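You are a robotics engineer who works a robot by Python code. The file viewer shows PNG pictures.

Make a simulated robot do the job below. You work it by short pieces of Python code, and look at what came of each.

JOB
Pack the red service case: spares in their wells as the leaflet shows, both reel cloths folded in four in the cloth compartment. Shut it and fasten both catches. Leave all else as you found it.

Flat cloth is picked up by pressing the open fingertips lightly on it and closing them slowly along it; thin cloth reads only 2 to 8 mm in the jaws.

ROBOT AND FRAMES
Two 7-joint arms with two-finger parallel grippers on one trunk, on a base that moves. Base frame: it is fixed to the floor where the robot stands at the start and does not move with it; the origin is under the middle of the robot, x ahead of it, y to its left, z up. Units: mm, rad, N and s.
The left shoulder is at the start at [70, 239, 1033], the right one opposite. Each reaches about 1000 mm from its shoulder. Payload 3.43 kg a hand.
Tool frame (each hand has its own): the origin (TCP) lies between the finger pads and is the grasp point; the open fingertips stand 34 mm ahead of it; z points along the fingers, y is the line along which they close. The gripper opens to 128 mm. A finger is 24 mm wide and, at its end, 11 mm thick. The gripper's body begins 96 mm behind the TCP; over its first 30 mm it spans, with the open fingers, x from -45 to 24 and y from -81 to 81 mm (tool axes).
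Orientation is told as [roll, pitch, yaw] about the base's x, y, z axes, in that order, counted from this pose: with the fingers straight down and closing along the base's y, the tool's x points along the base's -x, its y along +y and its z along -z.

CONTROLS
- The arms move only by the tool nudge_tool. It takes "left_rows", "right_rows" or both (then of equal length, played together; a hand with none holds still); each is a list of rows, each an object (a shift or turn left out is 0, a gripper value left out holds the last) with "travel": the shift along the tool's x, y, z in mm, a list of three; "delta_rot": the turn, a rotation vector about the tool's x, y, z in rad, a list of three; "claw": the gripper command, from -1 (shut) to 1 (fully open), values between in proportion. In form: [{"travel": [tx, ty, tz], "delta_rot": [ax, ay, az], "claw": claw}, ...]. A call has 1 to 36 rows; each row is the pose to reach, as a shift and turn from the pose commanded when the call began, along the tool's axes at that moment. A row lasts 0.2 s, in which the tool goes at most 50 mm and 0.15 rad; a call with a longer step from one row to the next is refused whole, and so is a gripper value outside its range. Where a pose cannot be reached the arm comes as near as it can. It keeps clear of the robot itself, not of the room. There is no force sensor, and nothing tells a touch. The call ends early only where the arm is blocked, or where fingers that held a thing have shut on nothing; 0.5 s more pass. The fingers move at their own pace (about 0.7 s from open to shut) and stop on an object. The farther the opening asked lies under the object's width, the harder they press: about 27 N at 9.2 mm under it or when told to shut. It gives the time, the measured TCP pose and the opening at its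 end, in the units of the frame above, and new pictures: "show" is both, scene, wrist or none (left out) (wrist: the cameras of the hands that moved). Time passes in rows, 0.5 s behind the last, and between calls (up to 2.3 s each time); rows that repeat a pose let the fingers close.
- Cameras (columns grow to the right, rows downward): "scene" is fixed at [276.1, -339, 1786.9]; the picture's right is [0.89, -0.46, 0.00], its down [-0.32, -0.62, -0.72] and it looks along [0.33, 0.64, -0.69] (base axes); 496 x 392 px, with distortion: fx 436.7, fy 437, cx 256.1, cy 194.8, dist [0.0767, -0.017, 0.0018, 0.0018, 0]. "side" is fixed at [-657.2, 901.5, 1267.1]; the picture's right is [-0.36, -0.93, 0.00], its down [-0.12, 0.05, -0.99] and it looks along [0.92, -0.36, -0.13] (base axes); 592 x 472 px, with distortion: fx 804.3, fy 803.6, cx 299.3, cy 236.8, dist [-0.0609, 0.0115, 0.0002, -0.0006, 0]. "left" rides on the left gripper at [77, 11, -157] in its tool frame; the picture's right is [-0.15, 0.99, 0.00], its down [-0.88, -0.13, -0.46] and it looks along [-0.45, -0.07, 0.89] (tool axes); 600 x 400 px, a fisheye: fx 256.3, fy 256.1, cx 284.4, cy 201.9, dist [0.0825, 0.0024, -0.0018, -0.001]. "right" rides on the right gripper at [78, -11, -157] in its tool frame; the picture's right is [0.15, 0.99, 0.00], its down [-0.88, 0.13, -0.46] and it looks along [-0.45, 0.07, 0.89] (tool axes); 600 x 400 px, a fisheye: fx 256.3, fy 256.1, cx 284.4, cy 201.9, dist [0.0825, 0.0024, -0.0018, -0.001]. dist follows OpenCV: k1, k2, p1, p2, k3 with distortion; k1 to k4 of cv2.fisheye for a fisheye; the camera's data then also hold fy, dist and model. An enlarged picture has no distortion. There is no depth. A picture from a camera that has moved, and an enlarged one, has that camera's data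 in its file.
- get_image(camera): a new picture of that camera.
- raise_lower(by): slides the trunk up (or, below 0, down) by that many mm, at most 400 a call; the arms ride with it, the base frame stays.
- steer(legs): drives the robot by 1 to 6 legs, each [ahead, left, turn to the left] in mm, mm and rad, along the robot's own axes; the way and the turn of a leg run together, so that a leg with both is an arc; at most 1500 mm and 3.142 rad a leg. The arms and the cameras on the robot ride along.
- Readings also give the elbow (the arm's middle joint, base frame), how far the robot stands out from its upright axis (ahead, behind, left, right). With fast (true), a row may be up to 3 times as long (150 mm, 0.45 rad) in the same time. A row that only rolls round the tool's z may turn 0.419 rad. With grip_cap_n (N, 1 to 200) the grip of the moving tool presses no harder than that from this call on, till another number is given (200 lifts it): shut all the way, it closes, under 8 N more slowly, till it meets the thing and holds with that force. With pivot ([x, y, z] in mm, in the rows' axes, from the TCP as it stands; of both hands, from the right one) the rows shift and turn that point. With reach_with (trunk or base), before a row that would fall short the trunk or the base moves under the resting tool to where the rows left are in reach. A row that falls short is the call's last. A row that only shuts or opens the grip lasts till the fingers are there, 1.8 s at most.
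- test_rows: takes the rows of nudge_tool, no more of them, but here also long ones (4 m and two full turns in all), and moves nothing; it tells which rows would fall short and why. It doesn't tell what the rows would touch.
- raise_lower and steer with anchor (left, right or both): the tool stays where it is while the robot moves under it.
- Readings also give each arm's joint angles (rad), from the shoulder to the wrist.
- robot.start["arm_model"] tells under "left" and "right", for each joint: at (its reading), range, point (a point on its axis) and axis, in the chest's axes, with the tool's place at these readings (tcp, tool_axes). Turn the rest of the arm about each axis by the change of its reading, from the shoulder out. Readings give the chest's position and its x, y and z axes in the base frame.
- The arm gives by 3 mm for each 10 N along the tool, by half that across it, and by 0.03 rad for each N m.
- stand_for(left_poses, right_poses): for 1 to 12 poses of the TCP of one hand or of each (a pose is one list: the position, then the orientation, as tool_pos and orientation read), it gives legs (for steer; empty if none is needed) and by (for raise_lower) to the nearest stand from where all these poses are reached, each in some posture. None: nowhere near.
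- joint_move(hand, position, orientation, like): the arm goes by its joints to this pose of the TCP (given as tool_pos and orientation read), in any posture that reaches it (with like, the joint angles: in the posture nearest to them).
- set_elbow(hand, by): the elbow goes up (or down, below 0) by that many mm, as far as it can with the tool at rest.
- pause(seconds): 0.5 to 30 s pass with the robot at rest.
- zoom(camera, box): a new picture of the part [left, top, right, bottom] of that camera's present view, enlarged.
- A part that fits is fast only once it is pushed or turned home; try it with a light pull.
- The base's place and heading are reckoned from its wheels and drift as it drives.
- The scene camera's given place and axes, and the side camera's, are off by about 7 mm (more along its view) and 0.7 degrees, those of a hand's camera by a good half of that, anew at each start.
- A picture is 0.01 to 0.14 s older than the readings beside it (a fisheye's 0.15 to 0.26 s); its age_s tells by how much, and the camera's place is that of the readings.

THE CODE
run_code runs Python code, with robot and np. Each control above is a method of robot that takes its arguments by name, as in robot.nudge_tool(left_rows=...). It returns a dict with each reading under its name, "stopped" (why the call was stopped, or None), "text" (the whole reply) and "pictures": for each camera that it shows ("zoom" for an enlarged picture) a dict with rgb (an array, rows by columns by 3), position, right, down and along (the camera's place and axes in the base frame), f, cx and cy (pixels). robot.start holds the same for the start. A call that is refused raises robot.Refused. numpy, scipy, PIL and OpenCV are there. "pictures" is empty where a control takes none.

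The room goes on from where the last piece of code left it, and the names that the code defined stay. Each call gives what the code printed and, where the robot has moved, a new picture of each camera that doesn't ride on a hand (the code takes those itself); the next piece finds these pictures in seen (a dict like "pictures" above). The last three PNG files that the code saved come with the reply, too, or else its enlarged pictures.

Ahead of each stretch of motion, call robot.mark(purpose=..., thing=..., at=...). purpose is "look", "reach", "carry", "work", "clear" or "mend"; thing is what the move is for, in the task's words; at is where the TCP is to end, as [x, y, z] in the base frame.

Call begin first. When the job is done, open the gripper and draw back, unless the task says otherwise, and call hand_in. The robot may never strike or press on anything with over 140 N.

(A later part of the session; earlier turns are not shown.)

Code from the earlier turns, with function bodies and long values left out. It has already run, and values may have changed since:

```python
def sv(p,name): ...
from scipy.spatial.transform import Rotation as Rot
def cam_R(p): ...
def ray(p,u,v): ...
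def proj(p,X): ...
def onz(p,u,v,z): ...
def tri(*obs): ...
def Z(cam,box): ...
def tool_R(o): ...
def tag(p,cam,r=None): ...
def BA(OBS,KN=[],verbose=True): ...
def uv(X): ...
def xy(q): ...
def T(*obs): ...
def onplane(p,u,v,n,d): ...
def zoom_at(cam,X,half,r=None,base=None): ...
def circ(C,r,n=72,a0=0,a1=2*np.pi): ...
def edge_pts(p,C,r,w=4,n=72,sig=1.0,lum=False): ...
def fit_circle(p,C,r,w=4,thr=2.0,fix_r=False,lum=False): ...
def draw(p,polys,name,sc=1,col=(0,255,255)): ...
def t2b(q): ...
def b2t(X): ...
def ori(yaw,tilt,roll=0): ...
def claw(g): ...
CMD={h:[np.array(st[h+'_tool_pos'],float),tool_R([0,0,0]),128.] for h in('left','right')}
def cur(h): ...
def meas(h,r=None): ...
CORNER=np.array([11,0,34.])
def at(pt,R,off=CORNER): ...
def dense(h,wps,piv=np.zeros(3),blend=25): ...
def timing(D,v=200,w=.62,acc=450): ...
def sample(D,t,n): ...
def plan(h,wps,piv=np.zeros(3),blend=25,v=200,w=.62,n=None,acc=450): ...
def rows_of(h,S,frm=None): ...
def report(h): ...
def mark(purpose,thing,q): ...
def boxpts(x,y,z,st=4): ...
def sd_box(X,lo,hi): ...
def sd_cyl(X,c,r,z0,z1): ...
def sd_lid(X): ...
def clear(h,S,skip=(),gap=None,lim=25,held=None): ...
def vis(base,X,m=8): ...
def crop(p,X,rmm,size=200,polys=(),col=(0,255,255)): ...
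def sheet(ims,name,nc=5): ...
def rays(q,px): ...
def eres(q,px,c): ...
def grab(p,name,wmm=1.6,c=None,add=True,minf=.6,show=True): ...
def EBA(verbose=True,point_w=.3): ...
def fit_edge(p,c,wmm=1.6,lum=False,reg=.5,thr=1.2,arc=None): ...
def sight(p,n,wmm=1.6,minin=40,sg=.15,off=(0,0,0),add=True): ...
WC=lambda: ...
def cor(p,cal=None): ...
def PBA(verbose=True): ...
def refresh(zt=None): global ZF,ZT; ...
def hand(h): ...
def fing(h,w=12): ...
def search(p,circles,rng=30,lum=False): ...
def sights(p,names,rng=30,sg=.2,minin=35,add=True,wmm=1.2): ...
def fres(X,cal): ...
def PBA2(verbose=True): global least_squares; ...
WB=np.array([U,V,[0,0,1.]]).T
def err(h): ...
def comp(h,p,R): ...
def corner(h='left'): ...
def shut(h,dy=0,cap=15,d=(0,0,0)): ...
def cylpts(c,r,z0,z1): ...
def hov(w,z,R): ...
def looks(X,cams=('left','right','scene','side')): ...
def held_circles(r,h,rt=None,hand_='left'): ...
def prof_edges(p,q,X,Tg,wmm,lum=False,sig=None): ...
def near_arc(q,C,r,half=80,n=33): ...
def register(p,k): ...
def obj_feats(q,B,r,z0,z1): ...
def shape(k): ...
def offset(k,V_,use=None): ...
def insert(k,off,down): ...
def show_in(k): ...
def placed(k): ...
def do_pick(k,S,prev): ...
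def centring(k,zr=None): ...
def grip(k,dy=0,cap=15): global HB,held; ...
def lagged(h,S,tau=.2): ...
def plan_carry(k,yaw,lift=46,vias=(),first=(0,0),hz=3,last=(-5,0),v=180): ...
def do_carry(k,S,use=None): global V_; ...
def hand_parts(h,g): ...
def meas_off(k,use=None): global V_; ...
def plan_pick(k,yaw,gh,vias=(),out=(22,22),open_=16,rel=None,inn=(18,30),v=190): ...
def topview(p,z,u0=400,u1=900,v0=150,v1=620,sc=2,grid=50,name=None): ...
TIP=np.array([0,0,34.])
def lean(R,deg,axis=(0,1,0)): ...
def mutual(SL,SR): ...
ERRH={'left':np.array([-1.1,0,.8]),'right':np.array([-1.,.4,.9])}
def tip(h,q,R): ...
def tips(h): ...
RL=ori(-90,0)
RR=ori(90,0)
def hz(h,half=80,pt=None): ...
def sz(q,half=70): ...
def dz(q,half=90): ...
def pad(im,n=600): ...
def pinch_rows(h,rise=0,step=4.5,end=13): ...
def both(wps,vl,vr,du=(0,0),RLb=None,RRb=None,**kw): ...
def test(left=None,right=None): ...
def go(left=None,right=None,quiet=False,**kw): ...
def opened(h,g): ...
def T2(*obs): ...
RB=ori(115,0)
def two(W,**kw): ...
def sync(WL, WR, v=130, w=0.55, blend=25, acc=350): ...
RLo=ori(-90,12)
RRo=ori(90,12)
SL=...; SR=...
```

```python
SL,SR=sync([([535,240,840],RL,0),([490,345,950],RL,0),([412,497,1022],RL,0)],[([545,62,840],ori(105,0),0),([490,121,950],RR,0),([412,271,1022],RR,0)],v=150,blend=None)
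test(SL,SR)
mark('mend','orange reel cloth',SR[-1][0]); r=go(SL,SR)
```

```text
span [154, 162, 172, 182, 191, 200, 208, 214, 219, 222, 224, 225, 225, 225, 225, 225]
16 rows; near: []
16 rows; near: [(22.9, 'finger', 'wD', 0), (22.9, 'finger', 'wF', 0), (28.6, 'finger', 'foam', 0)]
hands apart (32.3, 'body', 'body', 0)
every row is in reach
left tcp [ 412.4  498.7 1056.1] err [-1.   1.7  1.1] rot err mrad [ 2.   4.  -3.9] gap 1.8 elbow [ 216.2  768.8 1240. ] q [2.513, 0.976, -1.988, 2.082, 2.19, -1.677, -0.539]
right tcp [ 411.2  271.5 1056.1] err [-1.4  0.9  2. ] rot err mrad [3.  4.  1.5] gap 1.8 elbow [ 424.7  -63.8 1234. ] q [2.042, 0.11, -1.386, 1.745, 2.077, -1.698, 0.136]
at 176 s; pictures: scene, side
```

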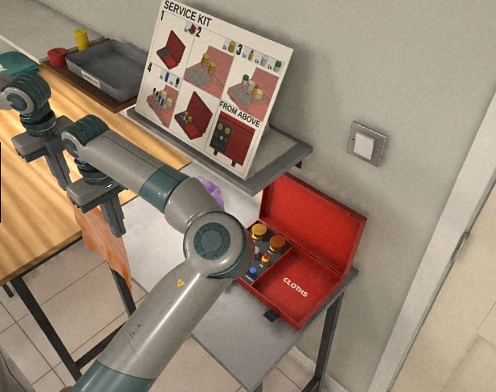

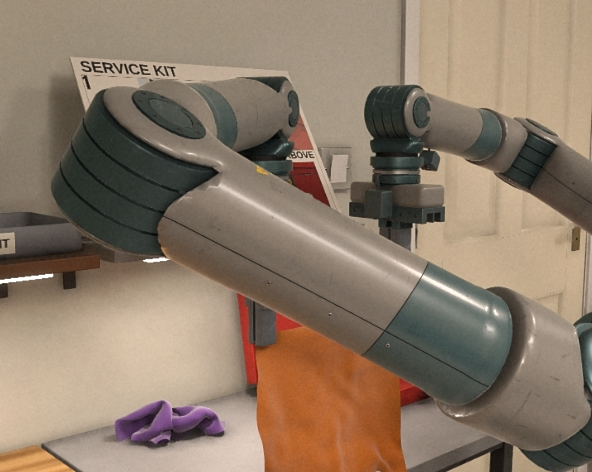

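```python
sheet([hz('left',110,[412,450,920])['rgb'],hz('right',110,[412,320,920])['rgb'],pad(sz([412,385,900],80)['rgb']),pad(dz([412,385,920],130)['rgb'])],'o1.png',2)
```

```text
at 177 s; pictures: o1.png
```

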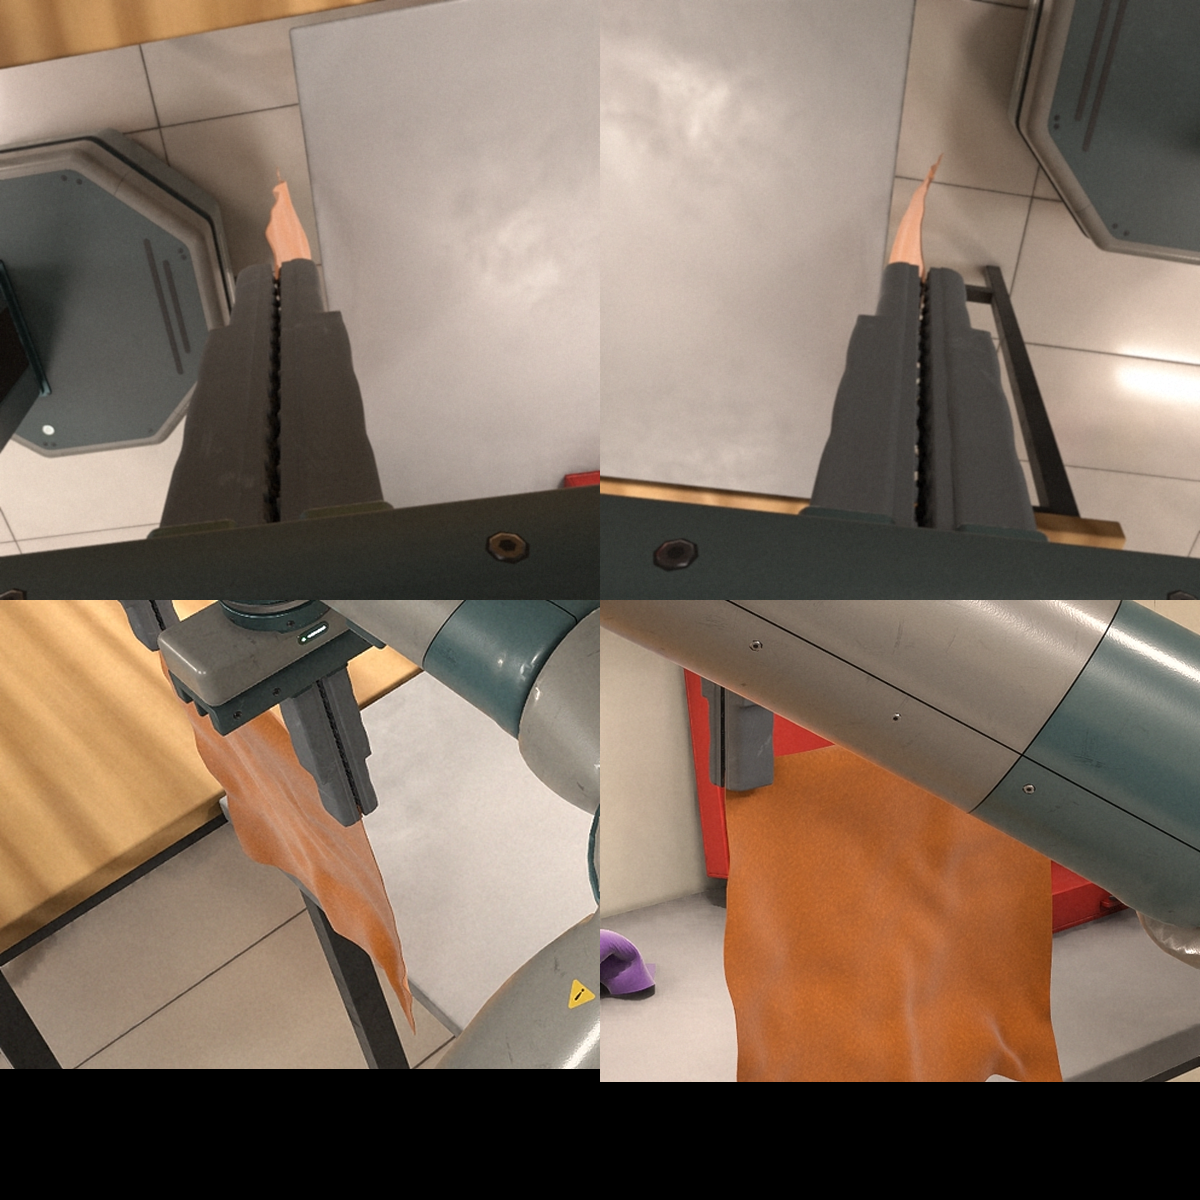

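```python
def sym(path,vl=497,vr=271,g=0,RLb=None,RRb=None,**kw):
    return sync([([u,vl,z],lean(RL if RLb is None else RLb,t),g) for u,z,t in path],[([u,vr,z],lean(RR if RRb is None else RRb,t),g) for u,z,t in path],**kw)
SL,SR=sym([(425,935,4),(510,885,12),(588,872,20)],v=110,blend=None); test(SL,SR)
mark('work','orange reel cloth',SR[-1][0]); r=go(SL,SR)
```

```text
span [225, 225, 225, 225, 225, 225, 225, 225, 225, 225, 225, 225, 225]
13 rows; near: []
13 rows; near: []
hands apart (114.4, 'wrist', 'wrist', 0)
every row is in reach
left tcp [577.1 496.9 904. ] err [-0.7 -0.1  1.1] rot err mrad [ 0.   3.1 -1.9] gap 1.8 elbow [ 286.3  758.5 1180. ] q [2.189, 0.932, -2.112, 2.051, 1.564, -1.213, -0.492]
right tcp [576.2 270.7 903.8] err [-0.8  0.1  1.8] rot err mrad [3.  3.1 3.5] gap 1.8 elbow [ 457.4  -68.  1150. ] q [1.855, 0.119, -1.66, 1.712, 1.492, -1.478, 0.023]
at 181 s; pictures: scene, side
```

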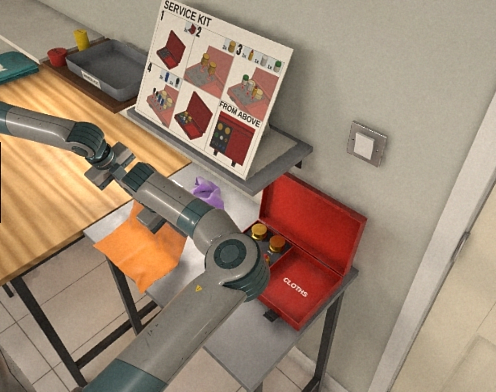

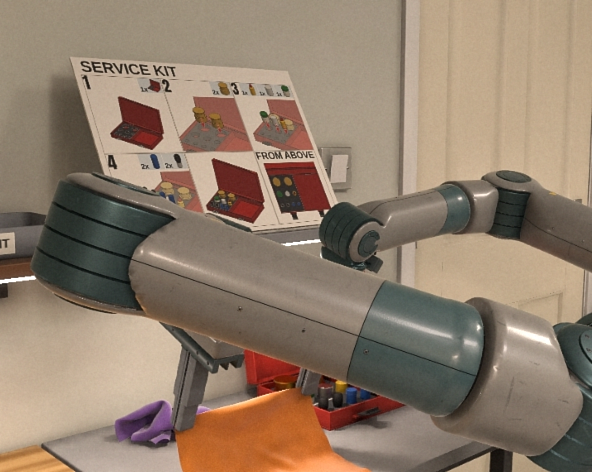

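```python
zl=hz('left',130,[510,470,782]); zr=hz('right',130,[510,300,782])
sheet([topview(zl,780,410,610,360,560,3,25),topview(zr,780,410,610,210,410,3,25),zl['rgb'],zr['rgb']],'o1.png',2)
```

```text
at 181 s; pictures: o1.png
```

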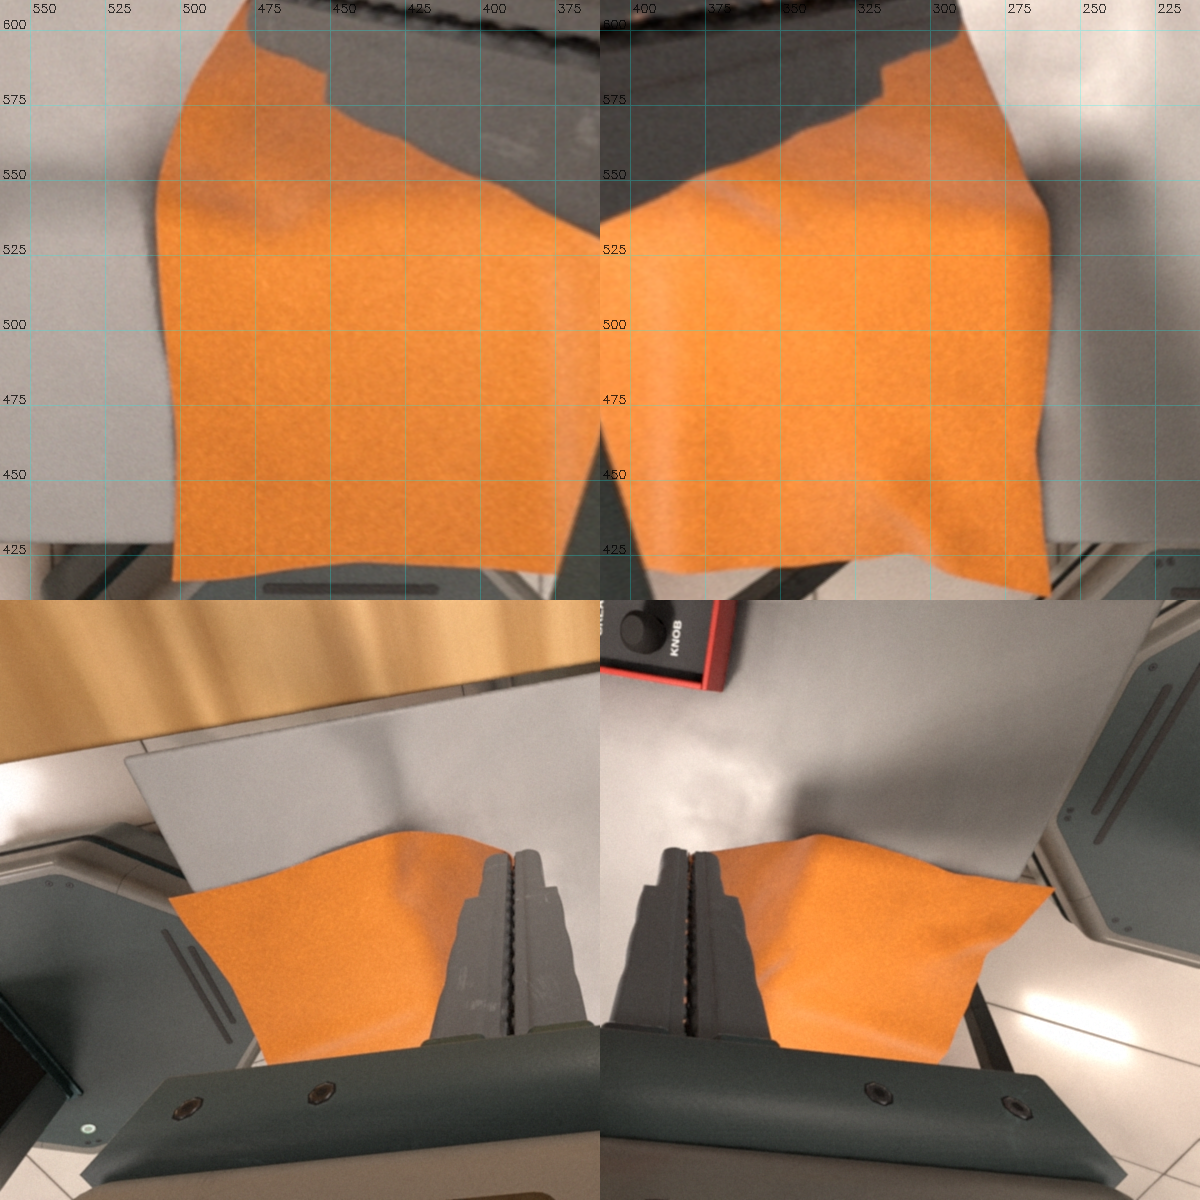

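```python
SL,SR=sym([(618,872,28)],v=70); test(SL,SR)
mark('work','orange reel cloth',SR[-1][0]); go(SL,SR,quiet=True)
SL,SR=sym([(565,874,24),(510,848,20),(470,800,16)],vl=495,vr=269,v=90,blend=None); test(SL,SR)
mark('work','orange reel cloth',SR[-1][0]); r=go(SL,SR)
```

```text
span [225, 225, 225]
3 rows; near: []
3 rows; near: []
hands apart (114.4, 'wrist', 'wrist', 0)
every row is in reach
span [225, 225, 225, 226, 225, 225, 225, 225, 225, 225, 225]
11 rows; near: []
11 rows; near: []
hands apart (114.4, 'wrist', 'wrist', 0)
every row is in reach
left tcp [461.5 495.  833. ] err [-0.5  0.   1.3] rot err mrad [ 0.   5.3 -1.9] gap 1.8 elbow [ 255.4  792.1 1141. ] q [2.135, 1.063, -2.159, 2.388, 1.417, -1.244, -0.257]
right tcp [460.2 269.4 833. ] err [-1.1  0.8  2.2] rot err mrad [-0.   3.3  1.5] gap 1.8 elbow [ 464.9  -57.  1122. ] q [1.792, 0.094, -1.705, 2.019, 1.456, -1.468, 0.358]
at 185 s; pictures: scene, side
```

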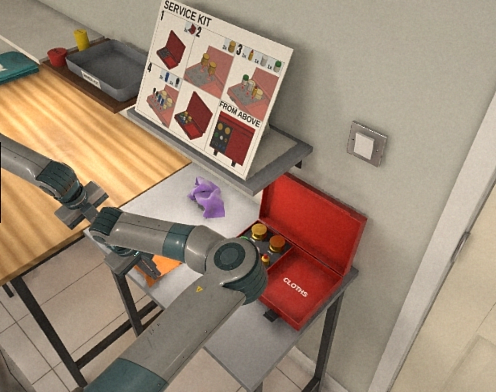

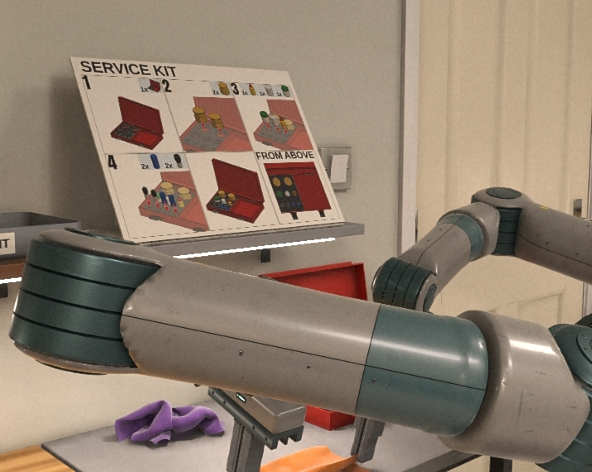

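```python
zl=hz('left',110,[490,490,782]); zr=hz('right',110,[490,275,782])
sheet([topview(zl,780,410,610,360,560,3,25),topview(zr,780,410,610,210,410,3,25),zl['rgb'],zr['rgb']],'o1.png',2); print(tips('left')[0],tips('right')[0])
```

```text
[470.7 495.  800.3] [469.4 269.4 800.3]
at 185 s; pictures: o1.png
```

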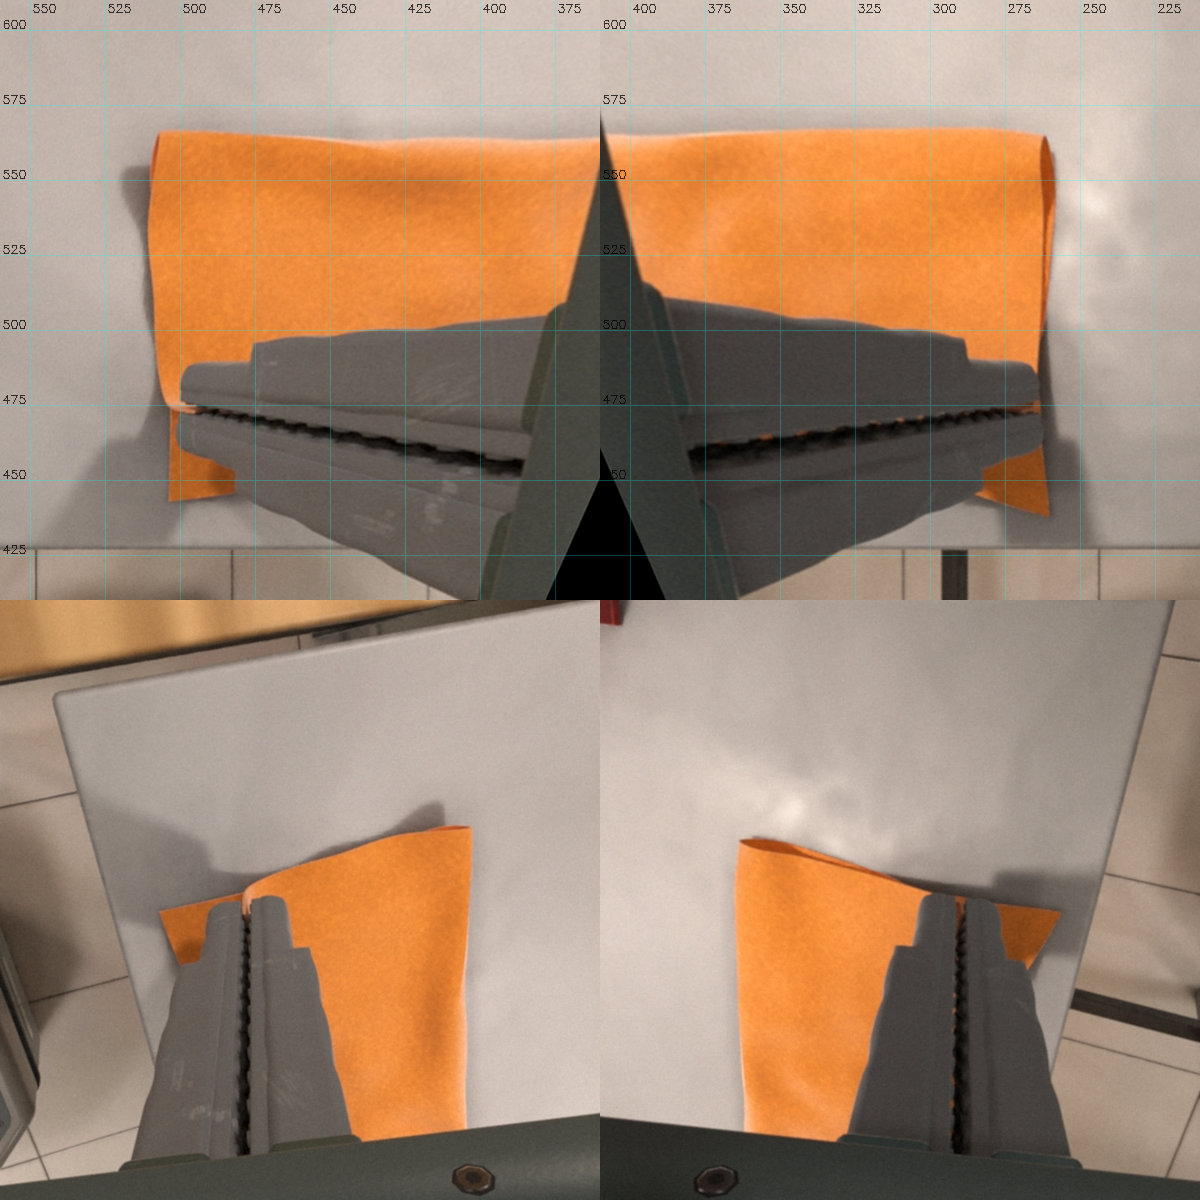

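```python
SL,SR=sync([([465,494.5,790],lean(RL,16),0)],[([462,269.5,790],lean(RR,16),0)],v=50); test(SL,SR)
mark('work','orange reel cloth',SR[-1][0]); go(SL,SR,quiet=True)
mark('clear','orange reel cloth',SR[-1][0]+[0,0,45]); go(opened('left',30),opened('right',30),quiet=True)
SL,SR=sync([([456,497,812],lean(RL,12),34),([470,500,845],lean(RL,4),34)],[([453,267,812],lean(RR,12),34),([462,275,845],lean(RR,4),34)],v=90,blend=None); test(SL,SR); r=go(SL,SR)
```

```text
span [225, 225]
2 rows; near: []
2 rows; near: []
hands apart (113.4, 'wrist', 'wrist', 1)
every row is in reach
span [226, 228, 227, 225, 225]
5 rows; near: []
5 rows; near: []
hands apart (113.6, 'wrist', 'wrist', 4)
every row is in reach
left tcp [467.8 499.7 879.4] err [-1.3 -0.3  1.5] rot err mrad [-2.   3.8 -1.9] gap 34.2 elbow [ 265.2  778.6 1165. ] q [2.19, 1.009, -2.094, 2.196, 1.775, -1.372, -0.475]
right tcp [458.7 274.8 878.8] err [-1.5  0.2  1.8] rot err mrad [-0.   1.8  1.5] gap 33.8 elbow [ 463.3  -63.9 1130. ] q [1.801, 0.11, -1.592, 1.862, 1.721, -1.522, 0.168]
at 188 s; pictures: scene, side
```

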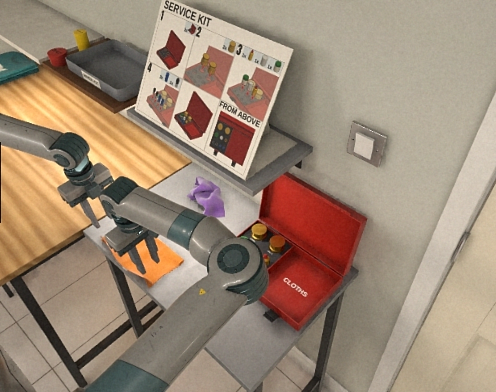

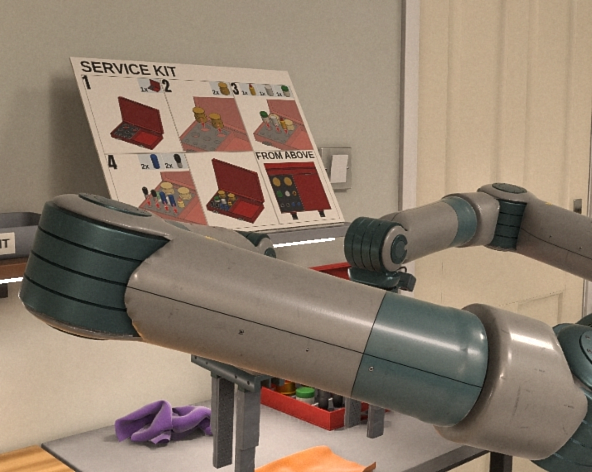

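```python
zl=hz('left',100,[495,480,782]); zr=hz('right',100,[495,285,782])
sheet([topview(zl,781,410,610,360,560,3,25),topview(zr,781,410,610,210,410,3,25),zl['rgb'],zr['rgb']],'o1.png',2)
```

```text
at 188 s; pictures: o1.png
```

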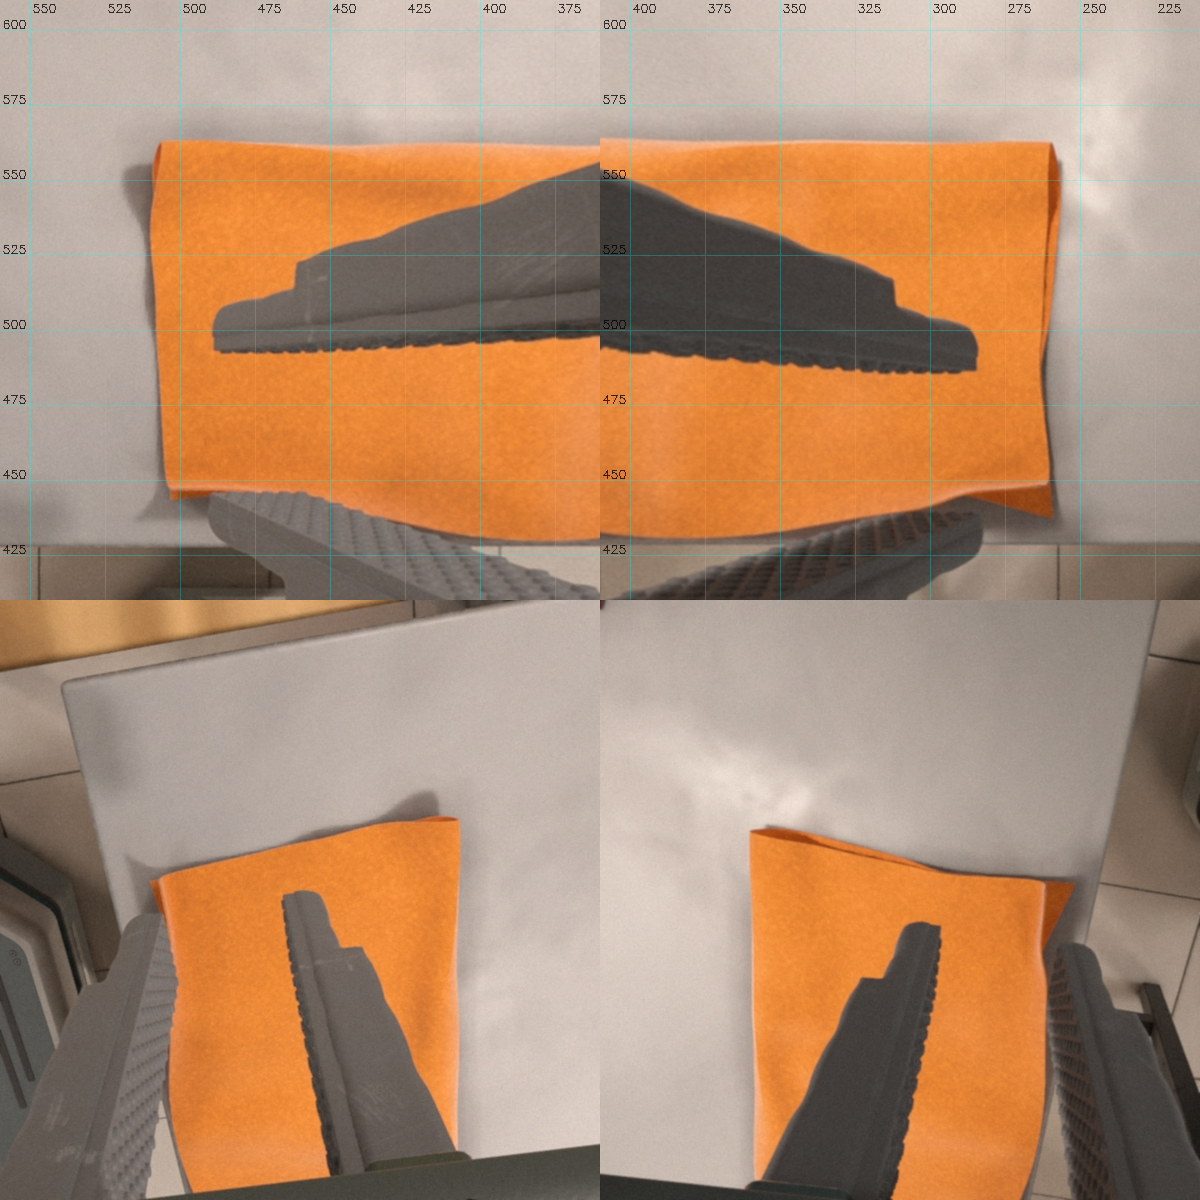

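```python
RN=ori(0,30); RF=ori(0,0)
def ctip(q,R): return np.array(q,float)-R@CORNER+R@TIP    # tip place for a wanted finger corner place
SL=plan('left',[(tip('left',[549,496,825],RF),RF,28),(tip('left',[549,496,779.4],RF),RF,28)],piv=TIP,v=[130,55],w=.7,blend=12)
SR=plan('right',[(tip('right',[440,370,845],ori(30,24)),ori(30,24),28),(tip('right',ctip([450,488,822],RN),RN),RN,28),(tip('right',ctip([457,492,778.9],RN),RN),RN,28)],piv=TIP,v=[150,130,55],w=.6,blend=[40,12])
print(len(SL),len(SR)); clear('left',SL,skip=['table'],lim=35); clear('right',SR,skip=['table']); mutual(SL,SR); test(SL,SR)
```

```text
17 20
17 rows; near: []
20 rows; near: []
hands apart (17.9, 'cam', 'body', 16)
right hand would fall short: row 16, 17, 18, 19, 20 (row 16: joint 2 at its end (1 is at the shoulder); short by 9.0 mm and 0.035 rad; no clear posture reaches the last pose from here; it does with the base 71.0 mm ahead and 71.0 to the left; it does with the tool turned by [0.209, 0.087, 0.14] rad about the base axes; with reach_with the robot looks for a place from which the rows are in reach)
Traceback (most recent call last):
  File "code116", line 6, in <module>
    print(len(SL),len(SR)); clear('left',SL,skip=['table'],lim=35); clear('right',SR,skip=['table']); mutual(SL,SR); test(SL,SR)
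                                                                                                                     ~~~~^^^^^^^
  File "code83", line 9, in test
    if 'every row is in reach' not in r['text']: raise RuntimeError('out of reach, not moving')
                                                 ^^^^^^^^^^^^^^^^^^^^^^^^^^^^^^^^^^^^^^^^^^^^^^
RuntimeError: out of reach, not moving
at 188 s; pictures: scene, side
```

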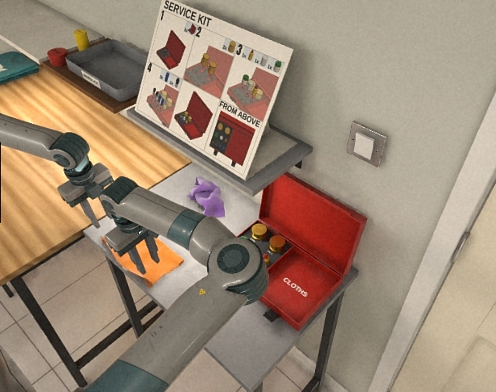

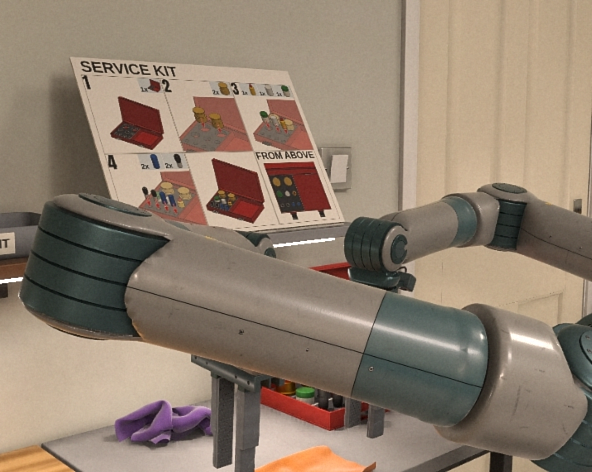

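```python
RN=ori(0,33)
def rollu(R,deg): return Rot.from_rotvec([np.radians(deg),0,0]).as_matrix()@R   # + : fingers point to the left
SL=plan('left',[(tip('left',[549,440,860],ori(-55,0)),ori(-55,0),28),(tip('left',[549,275,830],RF),RF,28),(tip('left',[549,270,779.4],RF),RF,28)],piv=TIP,v=[150,150,55],w=.7,blend=[40,12])
SR=plan('right',[(tip('right',ctip([448,266,835],RN),RN),RN,28),(tip('right',ctip([459,271,778.9],RN),RN),RN,28)],piv=TIP,v=[130,55],w=.72,blend=12)
print(len(SL),len(SR)); SL=[cur('left')]*3+SL
clear('left',SL,skip=['table'],lim=35); clear('right',SR,skip=['table']); mutual(SL,SR); test(SL,SR)
sv_cmd={h:list(CMD[h]) for h in CMD}
for h,S in(('left',SL),('right',SR)): CMD[h]=[t2b(S[-1][0]),WB@S[-1][1],0]
arc=[(292,832,0),(365,872,6),(440,850,14),(484,800,18)]
def fold2(arc,uf,un,**kw): return sync([([uf,v,z],rollu(RF,a*.5),0) for v,z,a in arc],[(ctip([un,v,z],rollu(RN,a)),rollu(RN,a),0) for v,z,a in arc],**kw)
FL,FR=fold2(arc,549,459,v=100,blend=None)
CMD.update(sv_cmd); test(SL[3::3]+FL[1::2]+FL[-1:],(SR+[SR[-1]]*9)[:len(SL)][3::3]+FR[1::2]+FR[-1:])
```

```text
18 17
21 rows; near: [(30.4, 'body', 'shelf', 8)]
17 rows; near: []
hands apart (34.1, 'cam', 'body', 20)
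every row is in reach
span [80, 80, 80, 80, 80, 80, 80, 80, 80, 80, 80, 80, 80, 80, 80, 80]
16 rows; near: []
16 rows; near: []
hands apart (32.0, 'cam', 'body', 15)
every row is in reach
at 188 s; pictures: scene, side
```

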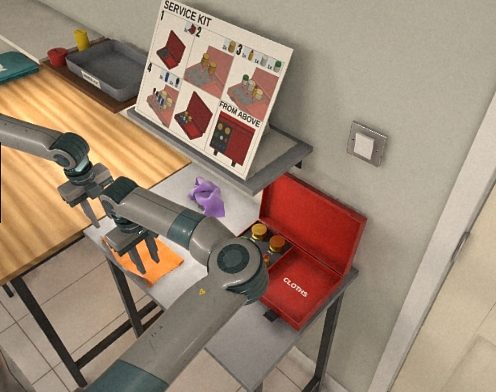

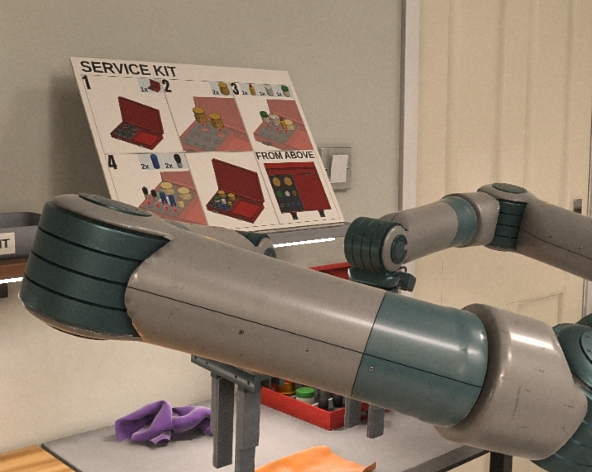

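```python
mark('reach','orange reel cloth',SR[-1][0]); r=go(SL,SR); print(tips('left'),corner('right'))
```

```text
left tcp [548.6 269.2 815.8] err [-1.8 -0.8  3.4] rot err mrad [ 0.   2.  -1.7] gap 28.1 elbow [ 423.   542.7 1210.1] q [2.059, 0.326, -2.199, 1.827, 1.958, -1.051, 1.251]
right tcp [448.7 270.4 816.5] err [-1.6 -0.2  5. ] rot err mrad [ 5.9 -3.1 -4.9] gap 27.7 elbow [ 466.9  -19.1 1106. ] q [1.758, 0.005, -1.778, 2.189, 1.126, -1.634, 2.213]
(array([548.5, 269.2, 781.8]), array([550.4, 270. , 778.4])) [458.1 270.6 782. ]
at 192 s; pictures: scene, side
```

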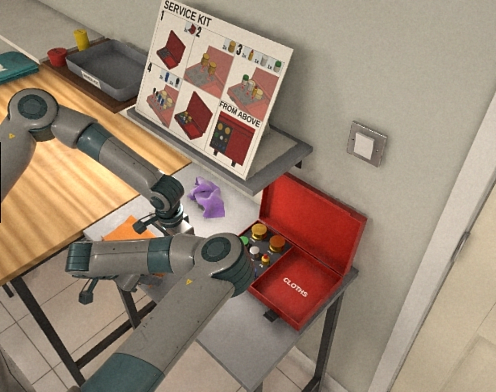

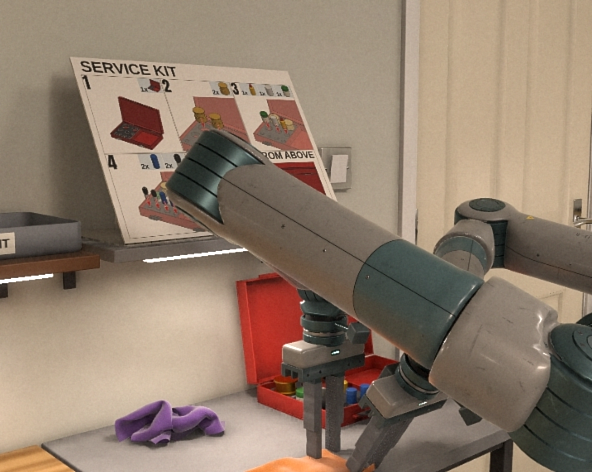

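```python
sheet([hz('left',70)['rgb'],hz('right',70)['rgb'],pad(sz([500,275,790],45)['rgb'])],'o1.png',3)
```

```text
at 192 s; pictures: o1.png
```

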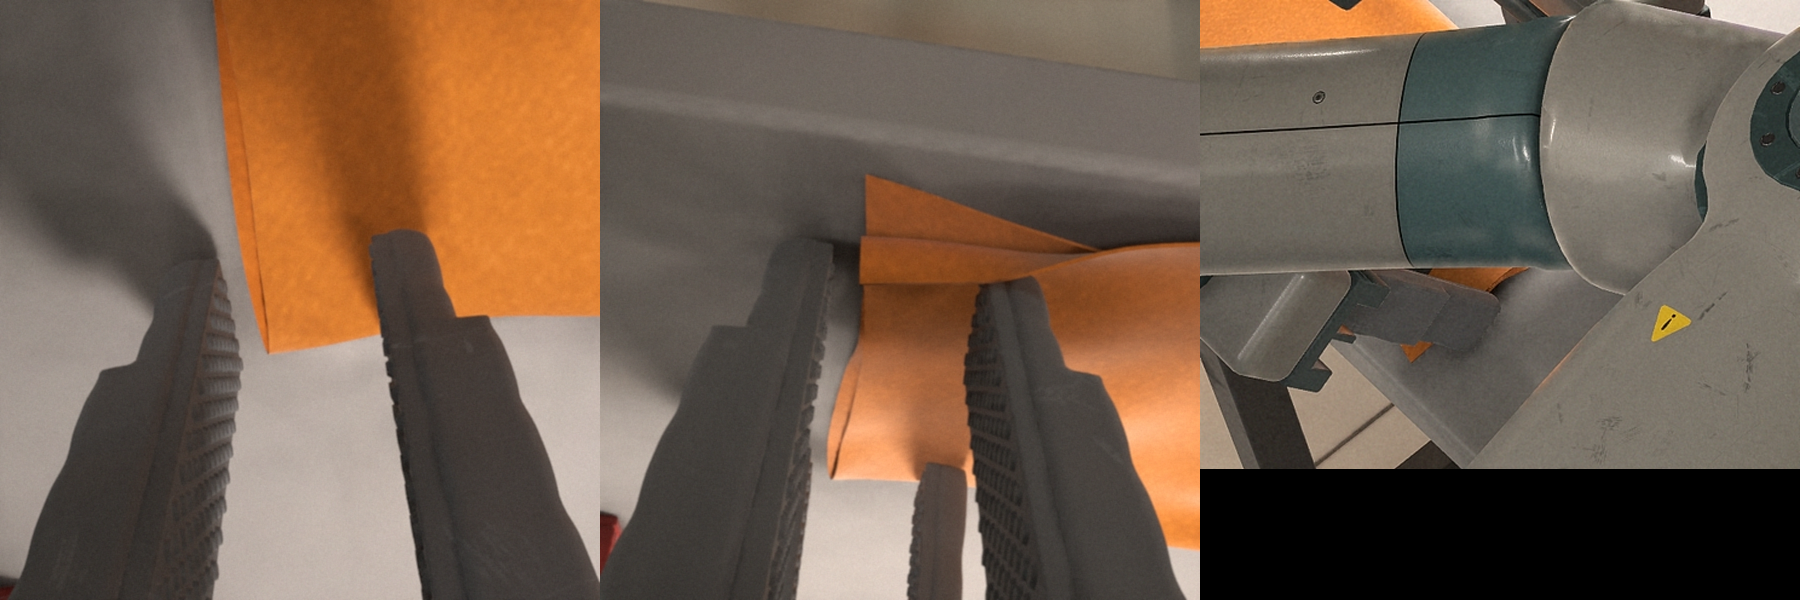

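```python
mark('work','orange reel cloth',cur('right')[0]); r=go(pinch_rows('left',step=7),pinch_rows('right',rise=.8,step=7))
```

```text
left tcp [548.6 269.2 816.2] err [-1.8 -0.8  3.8] rot err mrad [ 0.   2.  -1.7] gap 8.6 elbow [ 423.   542.7 1210.1] q [2.059, 0.328, -2.197, 1.827, 1.958, -1.052, 1.251]
right tcp [449.2 271.2 816.7] err [-1.1  0.6  4.4] rot err mrad [ 3.3 -7.1 -4.5] gap 1.8 elbow [ 467.3  -18.2 1106. ] q [1.758, 0.002, -1.778, 2.185, 1.126, -1.637, 2.213]
at 203 s; pictures: scene, side
```

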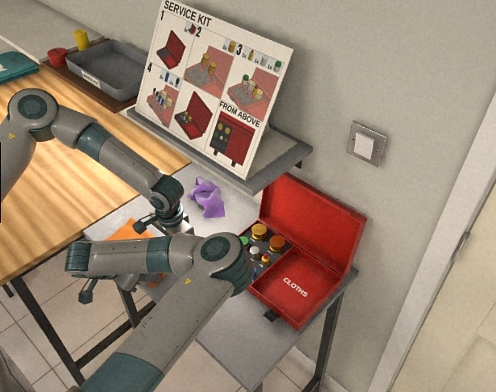

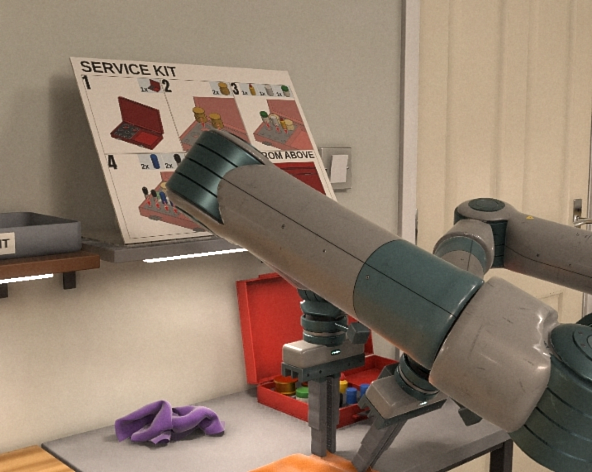

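```python
sheet([hz('left',70)['rgb'],hz('right',70)['rgb']],'o1.png',2)
```

```text
at 203 s; pictures: o1.png
```

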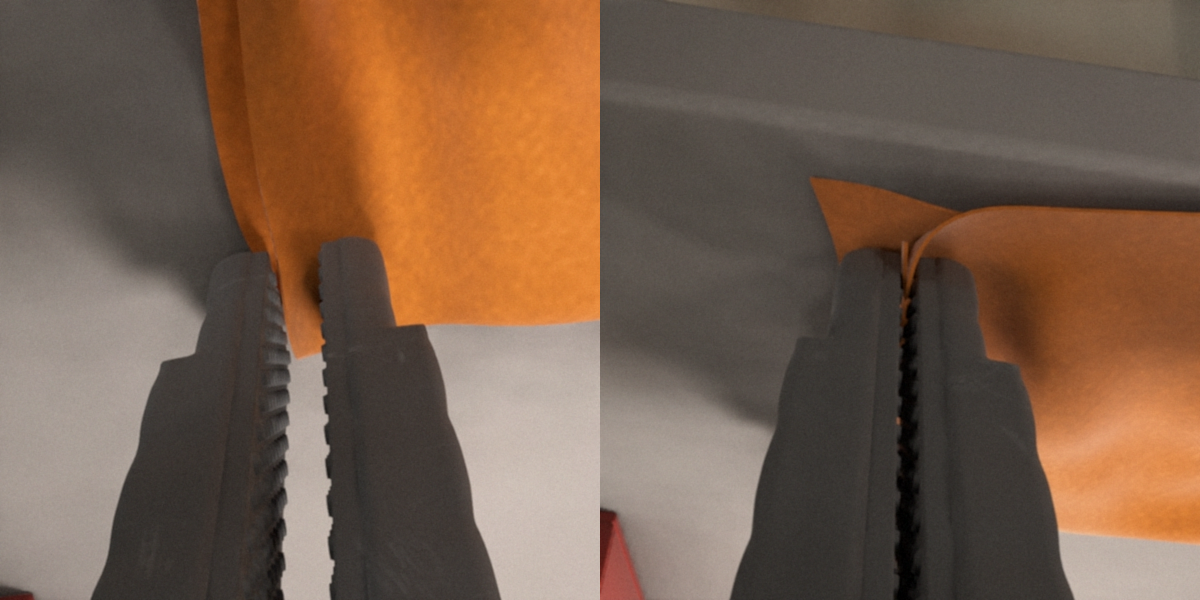

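```python
sheet([hz('left',30)['rgb'],hz('right',45,[500,272,785])['rgb'],pad(dz([520,272,790],40)['rgb'])],'o1.png',3)
```

```text
at 203 s; pictures: o1.png
```

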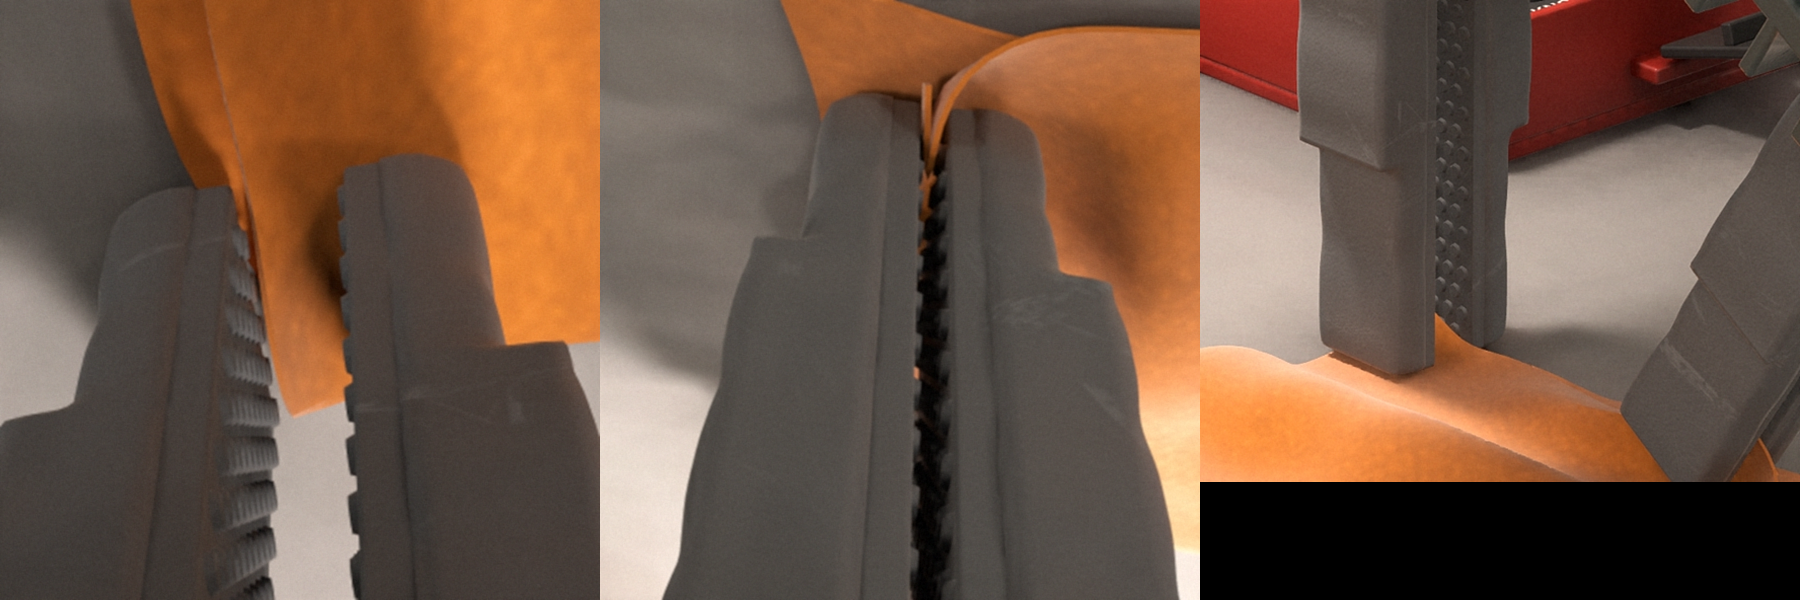

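```python
p,R,_=cur('right'); mark('mend','orange reel cloth',p+[0,17,0])
S=[(p+[0,1,2],R,13.),(p+[0,4,7],R,20.),(p+[0,12,9],R,34.),(p+[1,17,9],R,42.),(p+[1,17,4],R,42.),(p+[1,17,-.5],R,42.)]
test(right=S); r=go(right=S); print(corner('right'))
```

```text
every row is in reach
right tcp [449.8 288.2 816.6] err [-1.5  0.6  4.8] rot err mrad [-0.  -3.  -5.7] gap 41.4 elbow [ 466.2   -1.7 1104. ] q [1.752, -0.037, -1.77, 2.14, 1.136, -1.641, 2.201]
[459.2 288.2 782.1]
at 204 s; pictures: scene, side
```

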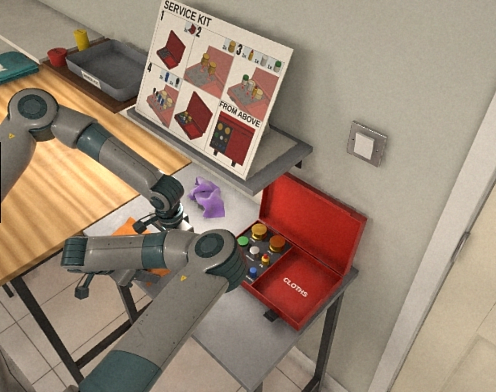

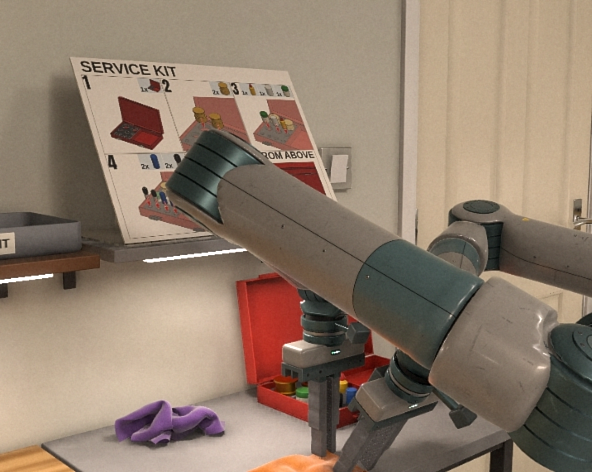

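```python
sheet([hz('right',55)['rgb'],hz('left',90,[480,285,782])['rgb']],'o1.png',2)
```

```text
at 204 s; pictures: o1.png
```

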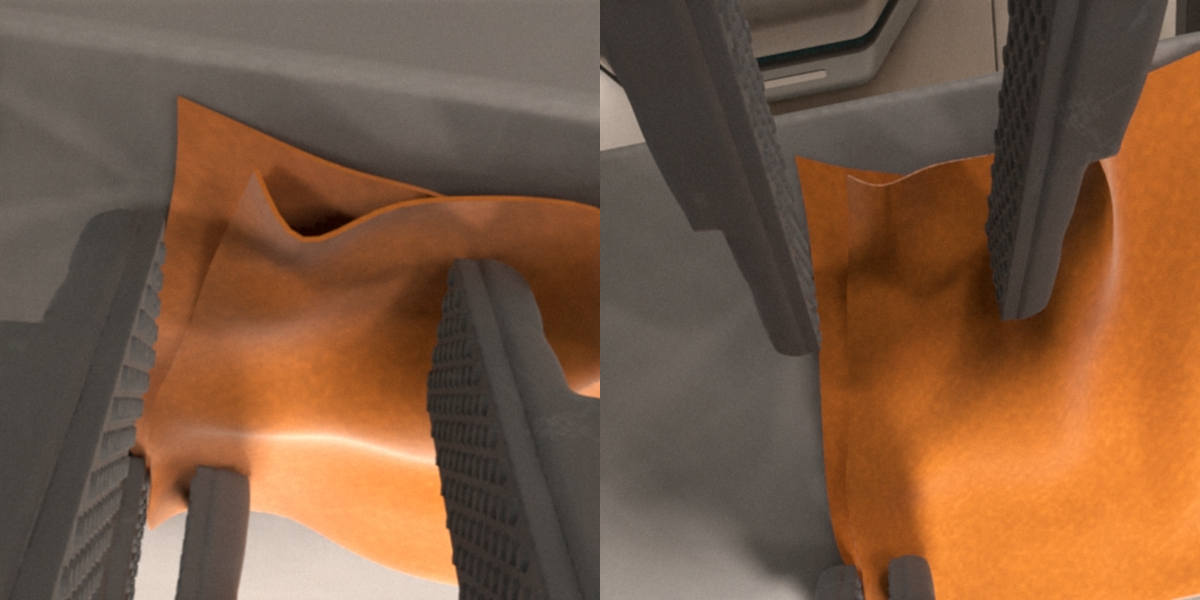

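```python
p,R,_=cur('right'); mark('mend','orange reel cloth',p+[0,7,0])
S=[(p+[0,0,7],R,42.),(p+[0,3,9],R,42.),(p+[0,7.5,9],R,39.),(p+[0,7.5,4],R,39.),(p+[0,7.5,0],R,39.),(p+[0,7.5,0],R,39.)]
test(right=S); r=go(right=S,quiet=True); r=go(right=pinch_rows('right',step=6.5))
```

```text
every row is in reach
right tcp [450.  295.9 816.7] err [-1.3  0.8  4.9] rot err mrad [ 3.4 -9.   3.5] gap 2.5 elbow [ 465.3    4.1 1105. ] q [1.758, -0.051, -1.773, 2.126, 1.133, -1.63, 2.199]
at 207 s; pictures: scene, side
```

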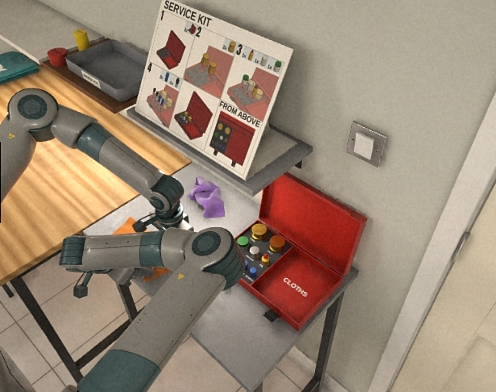

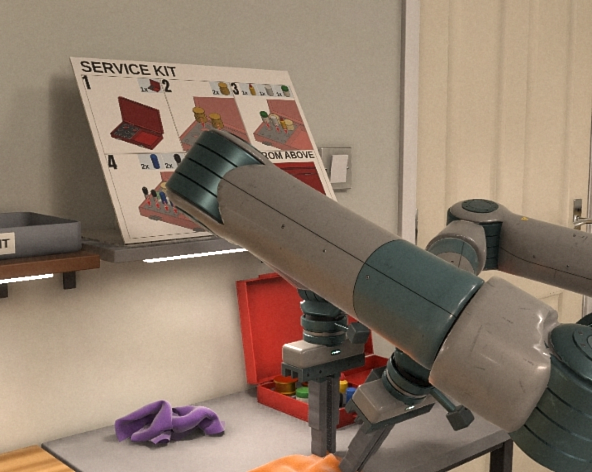

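```python
sheet([hz('right',55)['rgb'],hz('left',90,[480,285,782])['rgb']],'o1.png',2)
```

```text
at 207 s; pictures: o1.png
```

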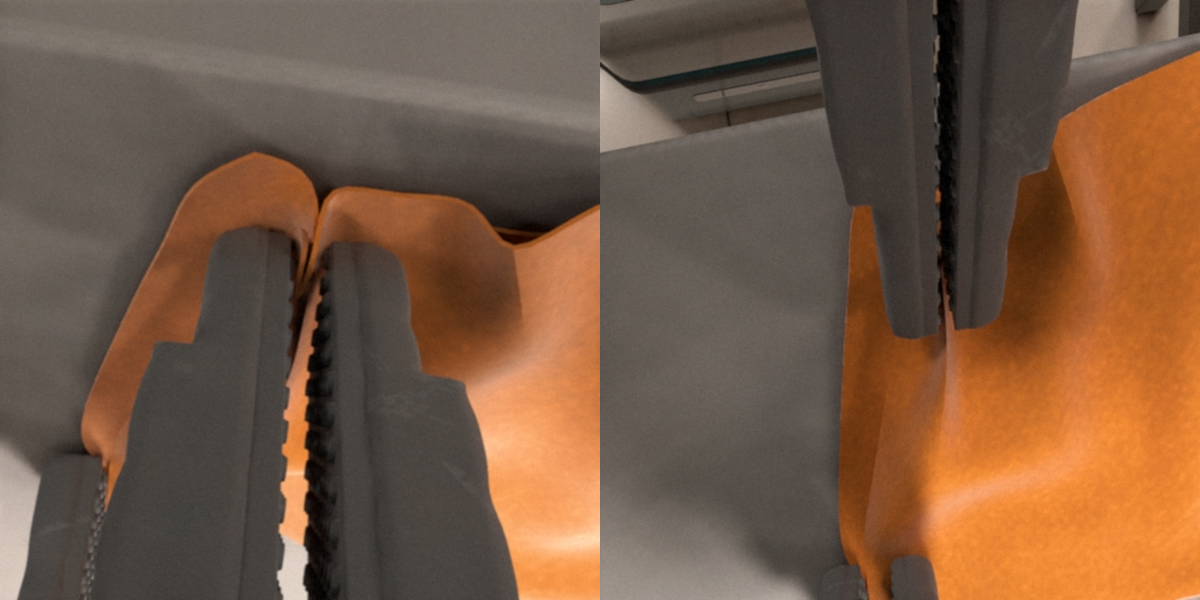

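```python
def fold2(AL,AR,uf,un,**kw): return sync([([uf,v,z],rollu(RF,a),0) for v,z,a in AL],[(ctip([un,v,z],rollu(RN,a)),rollu(RN,a),0) for v,z,a in AR],**kw)
FL,FR=fold2([(285,832,0),(355,878,0),(430,852,0)],[(305,824,0),(358,860,4),(415,838,8)],549,459,v=80,blend=None); test(FL,FR)
mark('work','orange reel cloth',FL[-1][0]); r=go(FL,FR)
```

```text
span [83, 83, 83, 82, 82, 82, 81, 81, 81, 81, 81, 81, 82, 82, 82]
15 rows; near: []
15 rows; near: []
hands apart (33.8, 'cam', 'body', 0)
every row is in reach
left tcp [549.6 429.5 886.2] err [-0.8 -0.5  1.2] rot err mrad [-2.   5.  -1.7] gap 1.8 elbow [ 344.6  685.2 1212. ] q [2.171, 0.696, -2.173, 1.887, 1.958, -1.274, 0.997]
right tcp [449.8 410.1 872.5] err [-0.5  0.3  2.2] rot err mrad [-1.5  2.8 -1.7] gap 2.5 elbow [ 447.3   73.4 1122. ] q [1.796, -0.213, -1.634, 1.883, 1.183, -1.587, 2.155]
at 211 s; pictures: scene, side
```

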